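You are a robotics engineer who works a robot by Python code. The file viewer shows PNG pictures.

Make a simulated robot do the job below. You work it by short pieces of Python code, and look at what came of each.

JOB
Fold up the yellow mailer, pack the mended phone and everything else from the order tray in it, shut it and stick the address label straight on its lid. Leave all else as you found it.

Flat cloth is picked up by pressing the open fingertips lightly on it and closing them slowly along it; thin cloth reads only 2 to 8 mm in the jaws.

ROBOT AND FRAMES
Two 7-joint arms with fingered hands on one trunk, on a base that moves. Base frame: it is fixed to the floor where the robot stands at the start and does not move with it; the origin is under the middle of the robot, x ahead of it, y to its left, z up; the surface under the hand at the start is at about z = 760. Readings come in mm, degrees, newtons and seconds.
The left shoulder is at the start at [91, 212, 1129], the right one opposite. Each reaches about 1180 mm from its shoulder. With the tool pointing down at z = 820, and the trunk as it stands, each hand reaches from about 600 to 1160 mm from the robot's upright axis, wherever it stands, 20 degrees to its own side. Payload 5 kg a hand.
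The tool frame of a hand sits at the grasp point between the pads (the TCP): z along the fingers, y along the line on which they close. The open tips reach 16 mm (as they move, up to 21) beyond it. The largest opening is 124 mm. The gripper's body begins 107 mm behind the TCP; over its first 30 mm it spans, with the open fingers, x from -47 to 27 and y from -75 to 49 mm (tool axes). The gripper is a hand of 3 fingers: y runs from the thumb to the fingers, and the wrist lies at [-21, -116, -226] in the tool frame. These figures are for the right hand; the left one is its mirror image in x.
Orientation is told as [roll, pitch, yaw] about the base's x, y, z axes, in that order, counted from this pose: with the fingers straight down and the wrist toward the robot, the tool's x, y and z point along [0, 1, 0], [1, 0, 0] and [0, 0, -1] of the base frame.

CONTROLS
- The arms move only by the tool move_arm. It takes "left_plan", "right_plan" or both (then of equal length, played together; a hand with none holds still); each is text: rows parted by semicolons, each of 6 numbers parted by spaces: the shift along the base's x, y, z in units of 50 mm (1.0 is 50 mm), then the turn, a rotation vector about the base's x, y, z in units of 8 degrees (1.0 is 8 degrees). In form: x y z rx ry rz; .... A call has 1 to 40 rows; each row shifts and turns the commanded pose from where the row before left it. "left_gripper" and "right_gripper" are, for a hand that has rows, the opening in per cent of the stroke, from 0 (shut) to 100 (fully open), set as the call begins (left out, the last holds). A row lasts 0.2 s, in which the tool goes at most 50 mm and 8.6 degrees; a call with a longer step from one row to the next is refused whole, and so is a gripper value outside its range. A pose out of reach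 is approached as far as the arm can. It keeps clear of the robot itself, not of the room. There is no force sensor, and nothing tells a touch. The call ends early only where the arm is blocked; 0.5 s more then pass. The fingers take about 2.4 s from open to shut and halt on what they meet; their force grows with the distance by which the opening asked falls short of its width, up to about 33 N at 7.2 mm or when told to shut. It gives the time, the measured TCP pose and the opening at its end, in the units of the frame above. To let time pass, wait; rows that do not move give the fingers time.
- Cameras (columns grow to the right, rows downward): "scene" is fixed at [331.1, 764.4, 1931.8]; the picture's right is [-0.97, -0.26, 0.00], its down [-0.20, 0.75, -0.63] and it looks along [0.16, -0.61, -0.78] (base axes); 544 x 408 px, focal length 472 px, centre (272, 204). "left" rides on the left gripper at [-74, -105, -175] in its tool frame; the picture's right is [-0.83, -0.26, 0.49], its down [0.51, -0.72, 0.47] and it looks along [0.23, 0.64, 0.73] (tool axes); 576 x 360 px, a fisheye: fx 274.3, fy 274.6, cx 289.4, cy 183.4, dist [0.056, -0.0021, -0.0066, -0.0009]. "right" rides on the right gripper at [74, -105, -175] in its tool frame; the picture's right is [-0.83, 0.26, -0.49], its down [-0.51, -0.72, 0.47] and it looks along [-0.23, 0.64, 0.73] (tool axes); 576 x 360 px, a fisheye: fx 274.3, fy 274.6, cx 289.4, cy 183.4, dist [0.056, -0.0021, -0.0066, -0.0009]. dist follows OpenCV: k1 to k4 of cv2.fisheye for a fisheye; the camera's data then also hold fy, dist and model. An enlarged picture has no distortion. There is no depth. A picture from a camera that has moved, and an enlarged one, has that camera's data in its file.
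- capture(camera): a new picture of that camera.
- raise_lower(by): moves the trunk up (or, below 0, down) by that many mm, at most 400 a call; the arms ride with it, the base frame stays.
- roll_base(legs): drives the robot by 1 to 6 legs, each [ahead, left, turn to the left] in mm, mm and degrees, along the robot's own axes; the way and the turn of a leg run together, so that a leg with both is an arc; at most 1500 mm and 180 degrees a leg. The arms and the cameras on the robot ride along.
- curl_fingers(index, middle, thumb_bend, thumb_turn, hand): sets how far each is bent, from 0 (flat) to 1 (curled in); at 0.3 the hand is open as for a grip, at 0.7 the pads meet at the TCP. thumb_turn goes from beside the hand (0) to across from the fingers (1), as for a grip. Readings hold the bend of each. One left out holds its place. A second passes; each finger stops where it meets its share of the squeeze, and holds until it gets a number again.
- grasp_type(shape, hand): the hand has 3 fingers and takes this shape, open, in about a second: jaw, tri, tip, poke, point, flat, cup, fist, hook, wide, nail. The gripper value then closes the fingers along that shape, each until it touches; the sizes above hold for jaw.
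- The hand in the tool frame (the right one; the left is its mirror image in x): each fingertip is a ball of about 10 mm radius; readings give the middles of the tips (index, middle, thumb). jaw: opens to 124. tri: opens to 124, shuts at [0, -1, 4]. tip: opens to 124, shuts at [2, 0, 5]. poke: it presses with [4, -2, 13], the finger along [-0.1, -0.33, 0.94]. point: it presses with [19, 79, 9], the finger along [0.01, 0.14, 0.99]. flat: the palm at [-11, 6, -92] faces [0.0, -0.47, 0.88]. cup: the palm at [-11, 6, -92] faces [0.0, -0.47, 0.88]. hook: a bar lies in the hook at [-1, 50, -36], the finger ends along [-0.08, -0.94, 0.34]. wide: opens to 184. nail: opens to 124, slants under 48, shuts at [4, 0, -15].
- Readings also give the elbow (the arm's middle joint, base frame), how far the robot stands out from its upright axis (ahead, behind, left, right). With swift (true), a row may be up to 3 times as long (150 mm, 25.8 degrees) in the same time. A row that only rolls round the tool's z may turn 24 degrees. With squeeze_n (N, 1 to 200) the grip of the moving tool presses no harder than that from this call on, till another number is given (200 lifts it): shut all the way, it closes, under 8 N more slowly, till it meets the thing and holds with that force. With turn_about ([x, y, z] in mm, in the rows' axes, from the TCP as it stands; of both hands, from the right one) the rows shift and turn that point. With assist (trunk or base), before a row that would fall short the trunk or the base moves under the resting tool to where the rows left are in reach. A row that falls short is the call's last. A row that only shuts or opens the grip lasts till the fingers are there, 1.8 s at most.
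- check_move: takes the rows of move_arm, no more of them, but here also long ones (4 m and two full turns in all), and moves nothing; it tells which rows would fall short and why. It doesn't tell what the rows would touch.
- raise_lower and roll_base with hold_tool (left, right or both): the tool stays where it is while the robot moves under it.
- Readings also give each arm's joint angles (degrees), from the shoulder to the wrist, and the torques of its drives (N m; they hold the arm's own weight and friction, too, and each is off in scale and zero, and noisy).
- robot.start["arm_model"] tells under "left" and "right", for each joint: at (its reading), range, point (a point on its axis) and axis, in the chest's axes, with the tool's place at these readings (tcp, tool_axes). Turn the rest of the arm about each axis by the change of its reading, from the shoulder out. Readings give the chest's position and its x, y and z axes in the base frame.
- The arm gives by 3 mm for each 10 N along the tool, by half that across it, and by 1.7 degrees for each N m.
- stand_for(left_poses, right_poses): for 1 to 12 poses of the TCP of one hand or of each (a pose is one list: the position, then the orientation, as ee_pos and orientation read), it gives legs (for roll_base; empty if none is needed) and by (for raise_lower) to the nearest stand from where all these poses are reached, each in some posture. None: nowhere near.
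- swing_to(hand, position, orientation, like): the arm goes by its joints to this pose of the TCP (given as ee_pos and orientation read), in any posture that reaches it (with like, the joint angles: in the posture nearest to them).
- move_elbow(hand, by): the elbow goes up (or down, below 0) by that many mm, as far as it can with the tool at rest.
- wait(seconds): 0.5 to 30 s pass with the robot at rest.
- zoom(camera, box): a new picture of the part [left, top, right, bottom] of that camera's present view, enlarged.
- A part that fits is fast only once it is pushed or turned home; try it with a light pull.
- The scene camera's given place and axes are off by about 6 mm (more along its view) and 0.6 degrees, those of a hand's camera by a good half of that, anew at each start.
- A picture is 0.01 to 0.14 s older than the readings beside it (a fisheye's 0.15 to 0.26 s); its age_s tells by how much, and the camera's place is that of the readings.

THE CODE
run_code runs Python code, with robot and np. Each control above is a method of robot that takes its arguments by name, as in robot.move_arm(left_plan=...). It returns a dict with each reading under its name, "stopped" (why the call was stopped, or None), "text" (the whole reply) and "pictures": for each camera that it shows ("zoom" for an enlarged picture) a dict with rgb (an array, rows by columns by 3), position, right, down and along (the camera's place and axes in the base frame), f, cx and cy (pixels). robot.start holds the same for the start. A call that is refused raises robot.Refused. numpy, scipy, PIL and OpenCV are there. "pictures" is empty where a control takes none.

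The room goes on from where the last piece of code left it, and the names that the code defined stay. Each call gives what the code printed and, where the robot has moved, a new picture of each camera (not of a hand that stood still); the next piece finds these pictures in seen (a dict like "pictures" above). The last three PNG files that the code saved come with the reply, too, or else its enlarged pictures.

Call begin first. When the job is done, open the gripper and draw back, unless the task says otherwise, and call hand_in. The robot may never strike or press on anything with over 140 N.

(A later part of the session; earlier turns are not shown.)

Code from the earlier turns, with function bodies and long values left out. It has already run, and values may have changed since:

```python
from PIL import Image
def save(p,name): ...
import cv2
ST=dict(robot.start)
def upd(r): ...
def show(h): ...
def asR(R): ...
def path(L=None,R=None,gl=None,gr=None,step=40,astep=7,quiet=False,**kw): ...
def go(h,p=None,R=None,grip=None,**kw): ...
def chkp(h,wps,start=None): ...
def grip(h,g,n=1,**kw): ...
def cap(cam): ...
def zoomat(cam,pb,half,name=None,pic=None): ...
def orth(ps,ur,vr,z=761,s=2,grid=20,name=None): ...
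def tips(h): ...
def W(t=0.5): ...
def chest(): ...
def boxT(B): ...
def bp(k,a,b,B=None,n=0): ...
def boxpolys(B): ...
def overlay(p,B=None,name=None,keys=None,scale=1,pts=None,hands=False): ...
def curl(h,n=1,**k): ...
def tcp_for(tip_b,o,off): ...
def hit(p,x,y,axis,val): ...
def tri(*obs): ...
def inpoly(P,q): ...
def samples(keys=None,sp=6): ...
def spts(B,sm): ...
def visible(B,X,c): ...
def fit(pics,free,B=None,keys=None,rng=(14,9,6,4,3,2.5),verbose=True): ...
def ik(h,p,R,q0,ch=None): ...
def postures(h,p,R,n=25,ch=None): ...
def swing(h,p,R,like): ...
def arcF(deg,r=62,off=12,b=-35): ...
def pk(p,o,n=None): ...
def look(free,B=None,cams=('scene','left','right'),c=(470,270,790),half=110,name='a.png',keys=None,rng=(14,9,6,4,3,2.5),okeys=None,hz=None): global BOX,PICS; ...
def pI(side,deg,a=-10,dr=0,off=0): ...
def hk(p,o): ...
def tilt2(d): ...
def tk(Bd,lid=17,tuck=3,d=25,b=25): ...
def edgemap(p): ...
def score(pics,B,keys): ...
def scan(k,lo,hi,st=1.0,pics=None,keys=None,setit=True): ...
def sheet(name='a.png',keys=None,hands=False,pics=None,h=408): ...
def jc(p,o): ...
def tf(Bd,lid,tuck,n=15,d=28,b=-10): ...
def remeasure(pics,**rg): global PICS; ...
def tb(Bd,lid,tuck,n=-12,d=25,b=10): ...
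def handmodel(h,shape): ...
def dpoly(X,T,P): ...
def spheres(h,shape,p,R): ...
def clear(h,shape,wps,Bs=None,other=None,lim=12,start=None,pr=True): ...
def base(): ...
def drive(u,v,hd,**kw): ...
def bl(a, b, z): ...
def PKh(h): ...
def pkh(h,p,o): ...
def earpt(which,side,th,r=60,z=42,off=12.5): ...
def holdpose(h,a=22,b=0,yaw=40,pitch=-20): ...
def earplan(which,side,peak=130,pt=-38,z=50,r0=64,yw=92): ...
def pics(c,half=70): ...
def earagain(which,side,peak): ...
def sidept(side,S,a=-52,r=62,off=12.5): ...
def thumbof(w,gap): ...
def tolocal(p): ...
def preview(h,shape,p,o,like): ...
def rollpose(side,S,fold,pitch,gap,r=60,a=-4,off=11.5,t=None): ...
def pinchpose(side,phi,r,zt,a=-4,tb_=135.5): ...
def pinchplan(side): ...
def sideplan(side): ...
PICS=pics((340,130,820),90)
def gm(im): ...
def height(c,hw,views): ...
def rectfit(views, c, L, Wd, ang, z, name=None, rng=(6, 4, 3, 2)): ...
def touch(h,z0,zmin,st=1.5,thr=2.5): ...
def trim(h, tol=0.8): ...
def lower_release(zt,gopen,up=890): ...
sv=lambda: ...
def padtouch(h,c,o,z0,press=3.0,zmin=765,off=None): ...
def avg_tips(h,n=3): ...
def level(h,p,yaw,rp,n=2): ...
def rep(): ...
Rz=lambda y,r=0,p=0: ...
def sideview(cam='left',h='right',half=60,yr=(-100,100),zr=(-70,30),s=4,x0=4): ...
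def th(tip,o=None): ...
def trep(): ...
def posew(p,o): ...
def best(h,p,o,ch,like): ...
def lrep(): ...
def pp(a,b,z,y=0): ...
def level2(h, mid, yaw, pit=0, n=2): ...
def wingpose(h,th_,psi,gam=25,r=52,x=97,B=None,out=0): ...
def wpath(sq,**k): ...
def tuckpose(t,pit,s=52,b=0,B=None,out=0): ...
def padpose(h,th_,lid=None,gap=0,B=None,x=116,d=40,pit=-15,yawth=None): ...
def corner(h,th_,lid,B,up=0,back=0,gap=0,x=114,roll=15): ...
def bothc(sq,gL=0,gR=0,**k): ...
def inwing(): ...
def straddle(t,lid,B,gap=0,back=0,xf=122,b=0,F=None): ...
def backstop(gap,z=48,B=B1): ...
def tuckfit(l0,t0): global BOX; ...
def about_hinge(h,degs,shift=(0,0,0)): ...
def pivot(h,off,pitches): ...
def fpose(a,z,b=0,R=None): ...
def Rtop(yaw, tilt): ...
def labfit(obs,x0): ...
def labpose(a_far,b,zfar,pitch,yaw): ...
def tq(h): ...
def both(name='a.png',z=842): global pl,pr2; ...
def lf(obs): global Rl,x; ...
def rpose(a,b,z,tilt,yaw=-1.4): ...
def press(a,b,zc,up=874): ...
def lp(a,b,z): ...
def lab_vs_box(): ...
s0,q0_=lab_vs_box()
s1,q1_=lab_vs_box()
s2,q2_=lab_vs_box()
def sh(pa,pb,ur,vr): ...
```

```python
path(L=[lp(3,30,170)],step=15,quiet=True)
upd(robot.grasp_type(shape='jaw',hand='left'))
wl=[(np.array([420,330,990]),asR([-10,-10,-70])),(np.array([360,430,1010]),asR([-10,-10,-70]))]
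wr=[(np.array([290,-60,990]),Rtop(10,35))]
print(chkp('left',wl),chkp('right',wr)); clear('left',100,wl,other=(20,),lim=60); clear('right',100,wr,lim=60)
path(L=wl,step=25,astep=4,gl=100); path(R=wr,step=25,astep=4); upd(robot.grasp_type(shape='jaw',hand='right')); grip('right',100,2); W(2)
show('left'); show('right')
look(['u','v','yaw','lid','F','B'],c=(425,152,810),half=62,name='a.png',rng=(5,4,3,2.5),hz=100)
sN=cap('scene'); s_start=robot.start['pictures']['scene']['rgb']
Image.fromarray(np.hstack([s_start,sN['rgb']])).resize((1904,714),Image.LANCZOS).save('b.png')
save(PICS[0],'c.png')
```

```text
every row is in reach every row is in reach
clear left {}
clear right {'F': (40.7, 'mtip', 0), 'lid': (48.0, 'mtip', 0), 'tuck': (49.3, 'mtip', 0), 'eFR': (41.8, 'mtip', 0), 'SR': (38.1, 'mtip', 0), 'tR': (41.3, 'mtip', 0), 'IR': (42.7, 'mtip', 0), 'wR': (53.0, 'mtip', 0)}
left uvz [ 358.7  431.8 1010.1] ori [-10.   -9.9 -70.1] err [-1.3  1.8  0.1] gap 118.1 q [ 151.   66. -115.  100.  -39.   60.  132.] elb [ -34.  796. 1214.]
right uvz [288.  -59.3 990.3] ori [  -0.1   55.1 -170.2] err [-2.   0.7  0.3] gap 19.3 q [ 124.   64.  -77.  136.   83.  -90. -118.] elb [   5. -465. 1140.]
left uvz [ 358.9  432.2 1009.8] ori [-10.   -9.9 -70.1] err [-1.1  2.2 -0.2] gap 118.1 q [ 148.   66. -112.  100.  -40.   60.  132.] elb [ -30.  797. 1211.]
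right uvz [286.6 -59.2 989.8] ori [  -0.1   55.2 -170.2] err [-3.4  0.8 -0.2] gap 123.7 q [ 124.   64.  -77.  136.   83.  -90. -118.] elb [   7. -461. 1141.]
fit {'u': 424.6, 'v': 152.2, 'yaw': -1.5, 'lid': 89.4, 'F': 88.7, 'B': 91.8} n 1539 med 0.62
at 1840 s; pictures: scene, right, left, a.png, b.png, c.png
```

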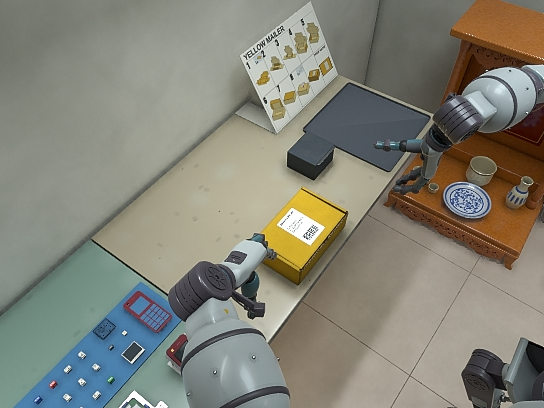

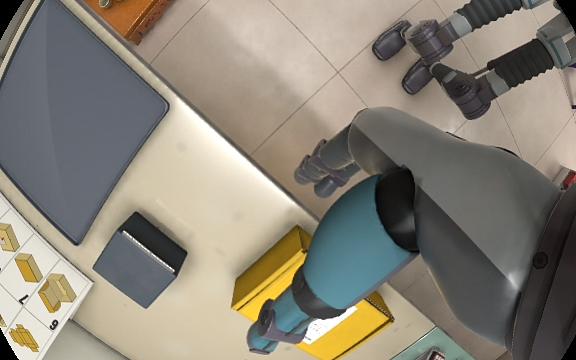

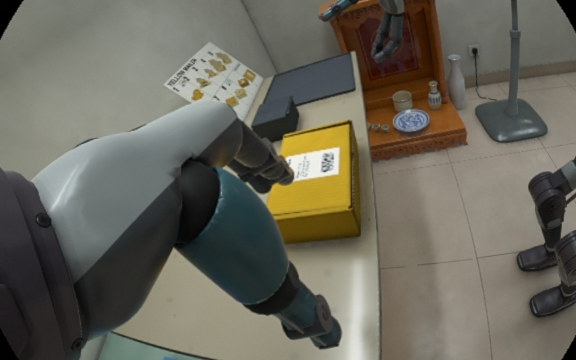

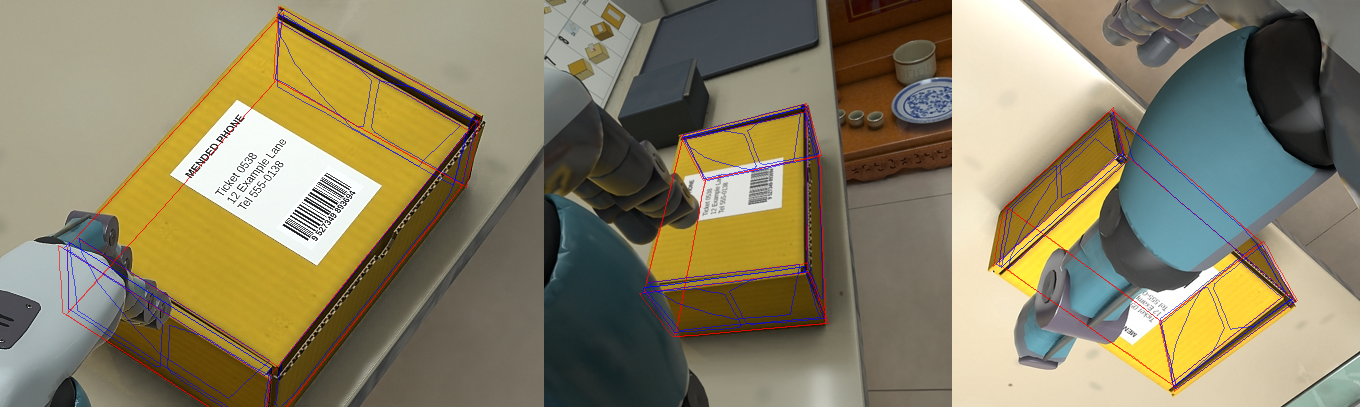

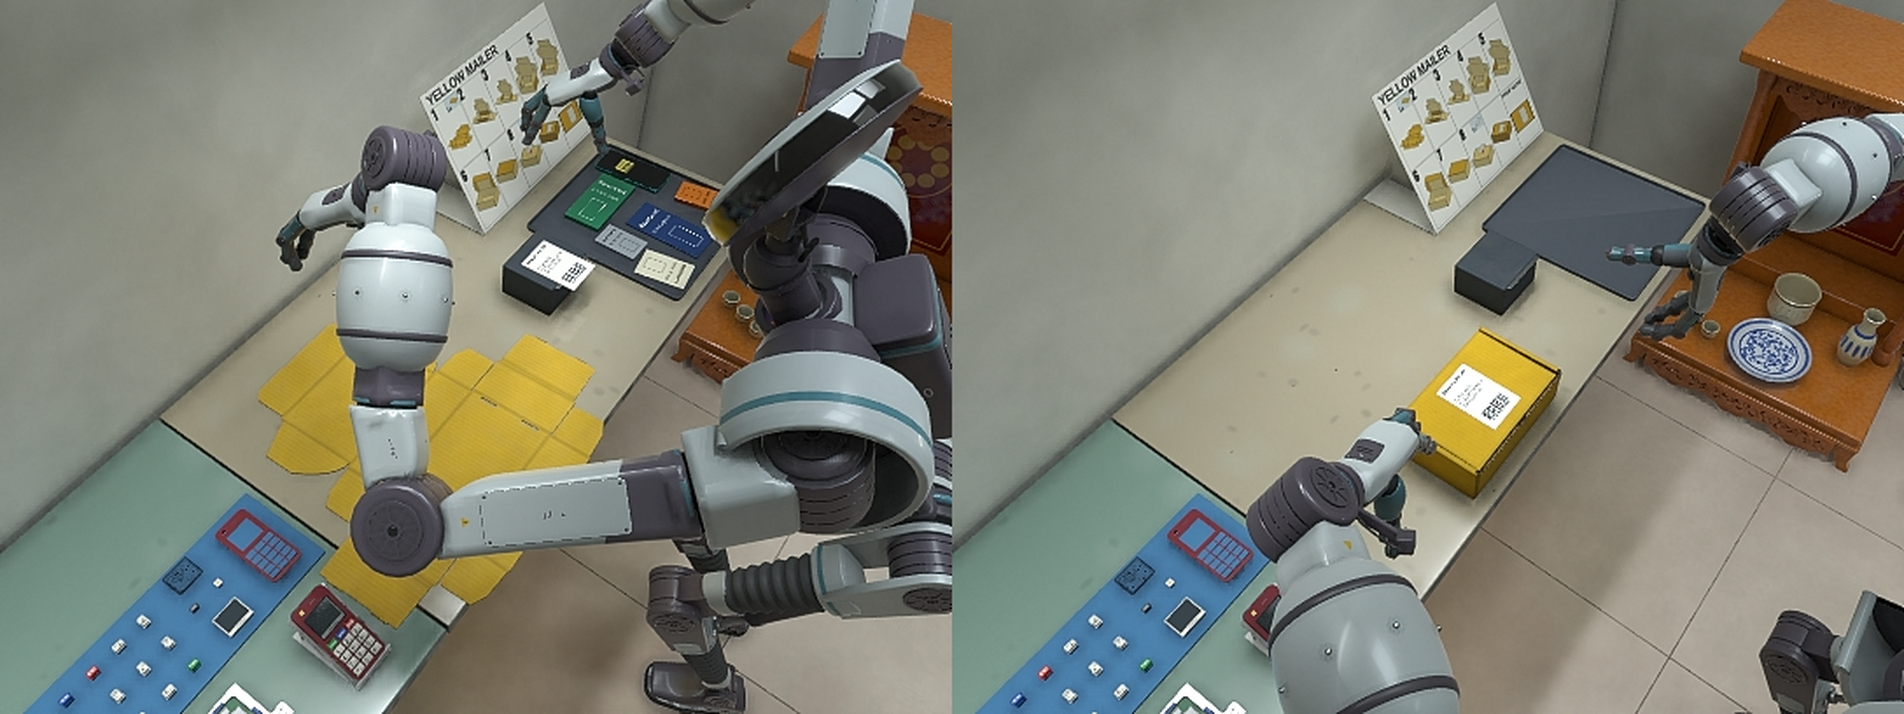

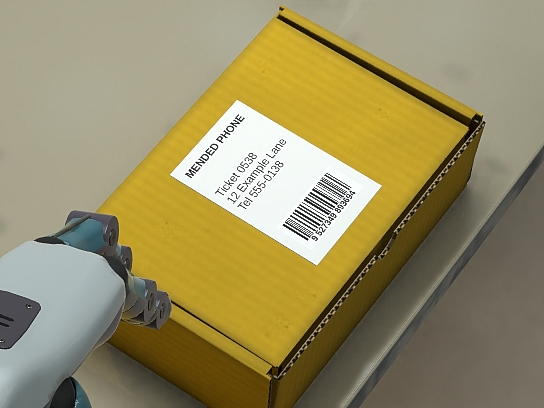

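```python
go('left',[330,480,1040],[-10,-10,-70],step=25,quiet=True)
sa=zoomat('scene',(425,152,830),62); W(15); sb=zoomat('scene',(425,152,830),62,'a.png')
print('drift label',sh(sa,sb,(355,405),(105,165)),'front',sh(sa,sb,(330,360),(130,180)))
xl,im1=rectfit([sb],(425,152),114.4,76.4,-1.4,840); xb,im2=rectfit([sb],(425,152),156,225,-1.4,840)
print('label',[round(float(v_),2) for v_ in xl],'lid',[round(float(v_),2) for v_ in xb])
Image.fromarray(orth([sb],(325,520),(15,290),z=840,s=3,grid=0)).save('b.png')
```

```text
drift label [ 0. -0.] front [-0. -0.]
label [424.16, 151.55, 115.65, 76.2, -2.02] lid [422.16, 153.28, 161.68, 227.54, -1.42]
at 1856 s; pictures: scene, left, a.png, b.png
```

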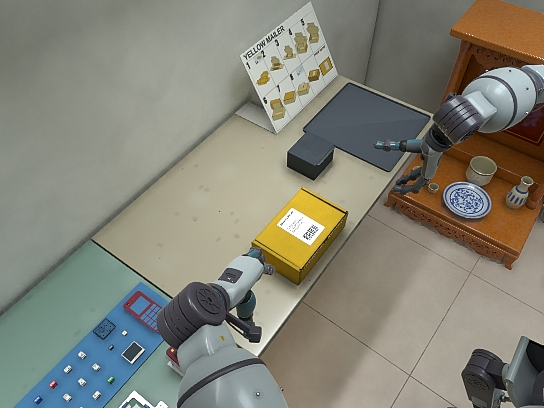

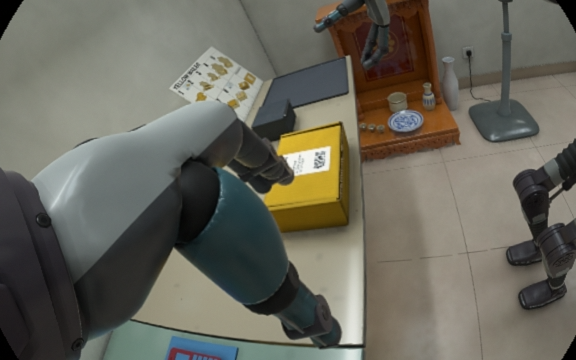

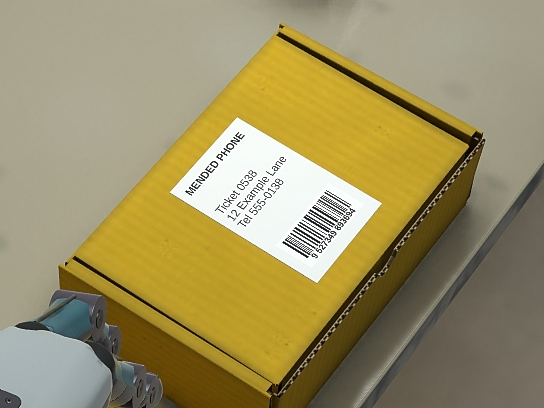

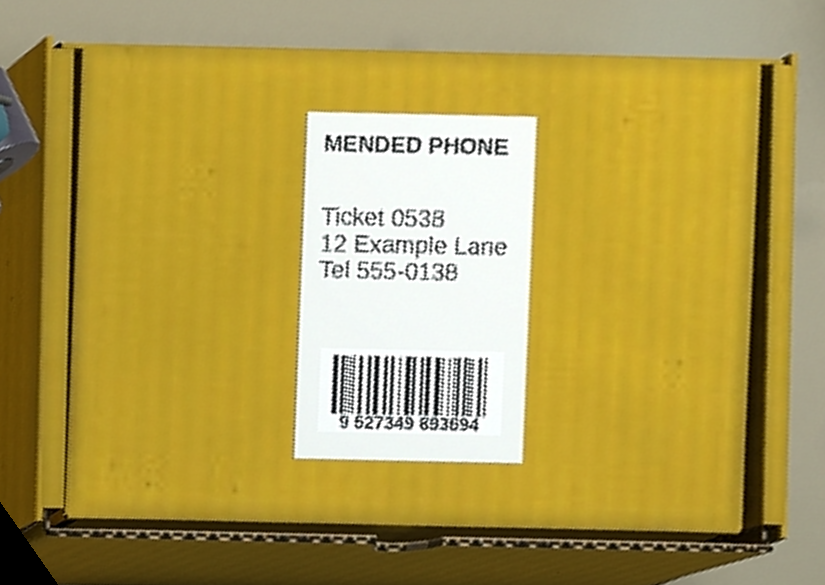

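Request:
hand_in()

```text
Handed in.
```

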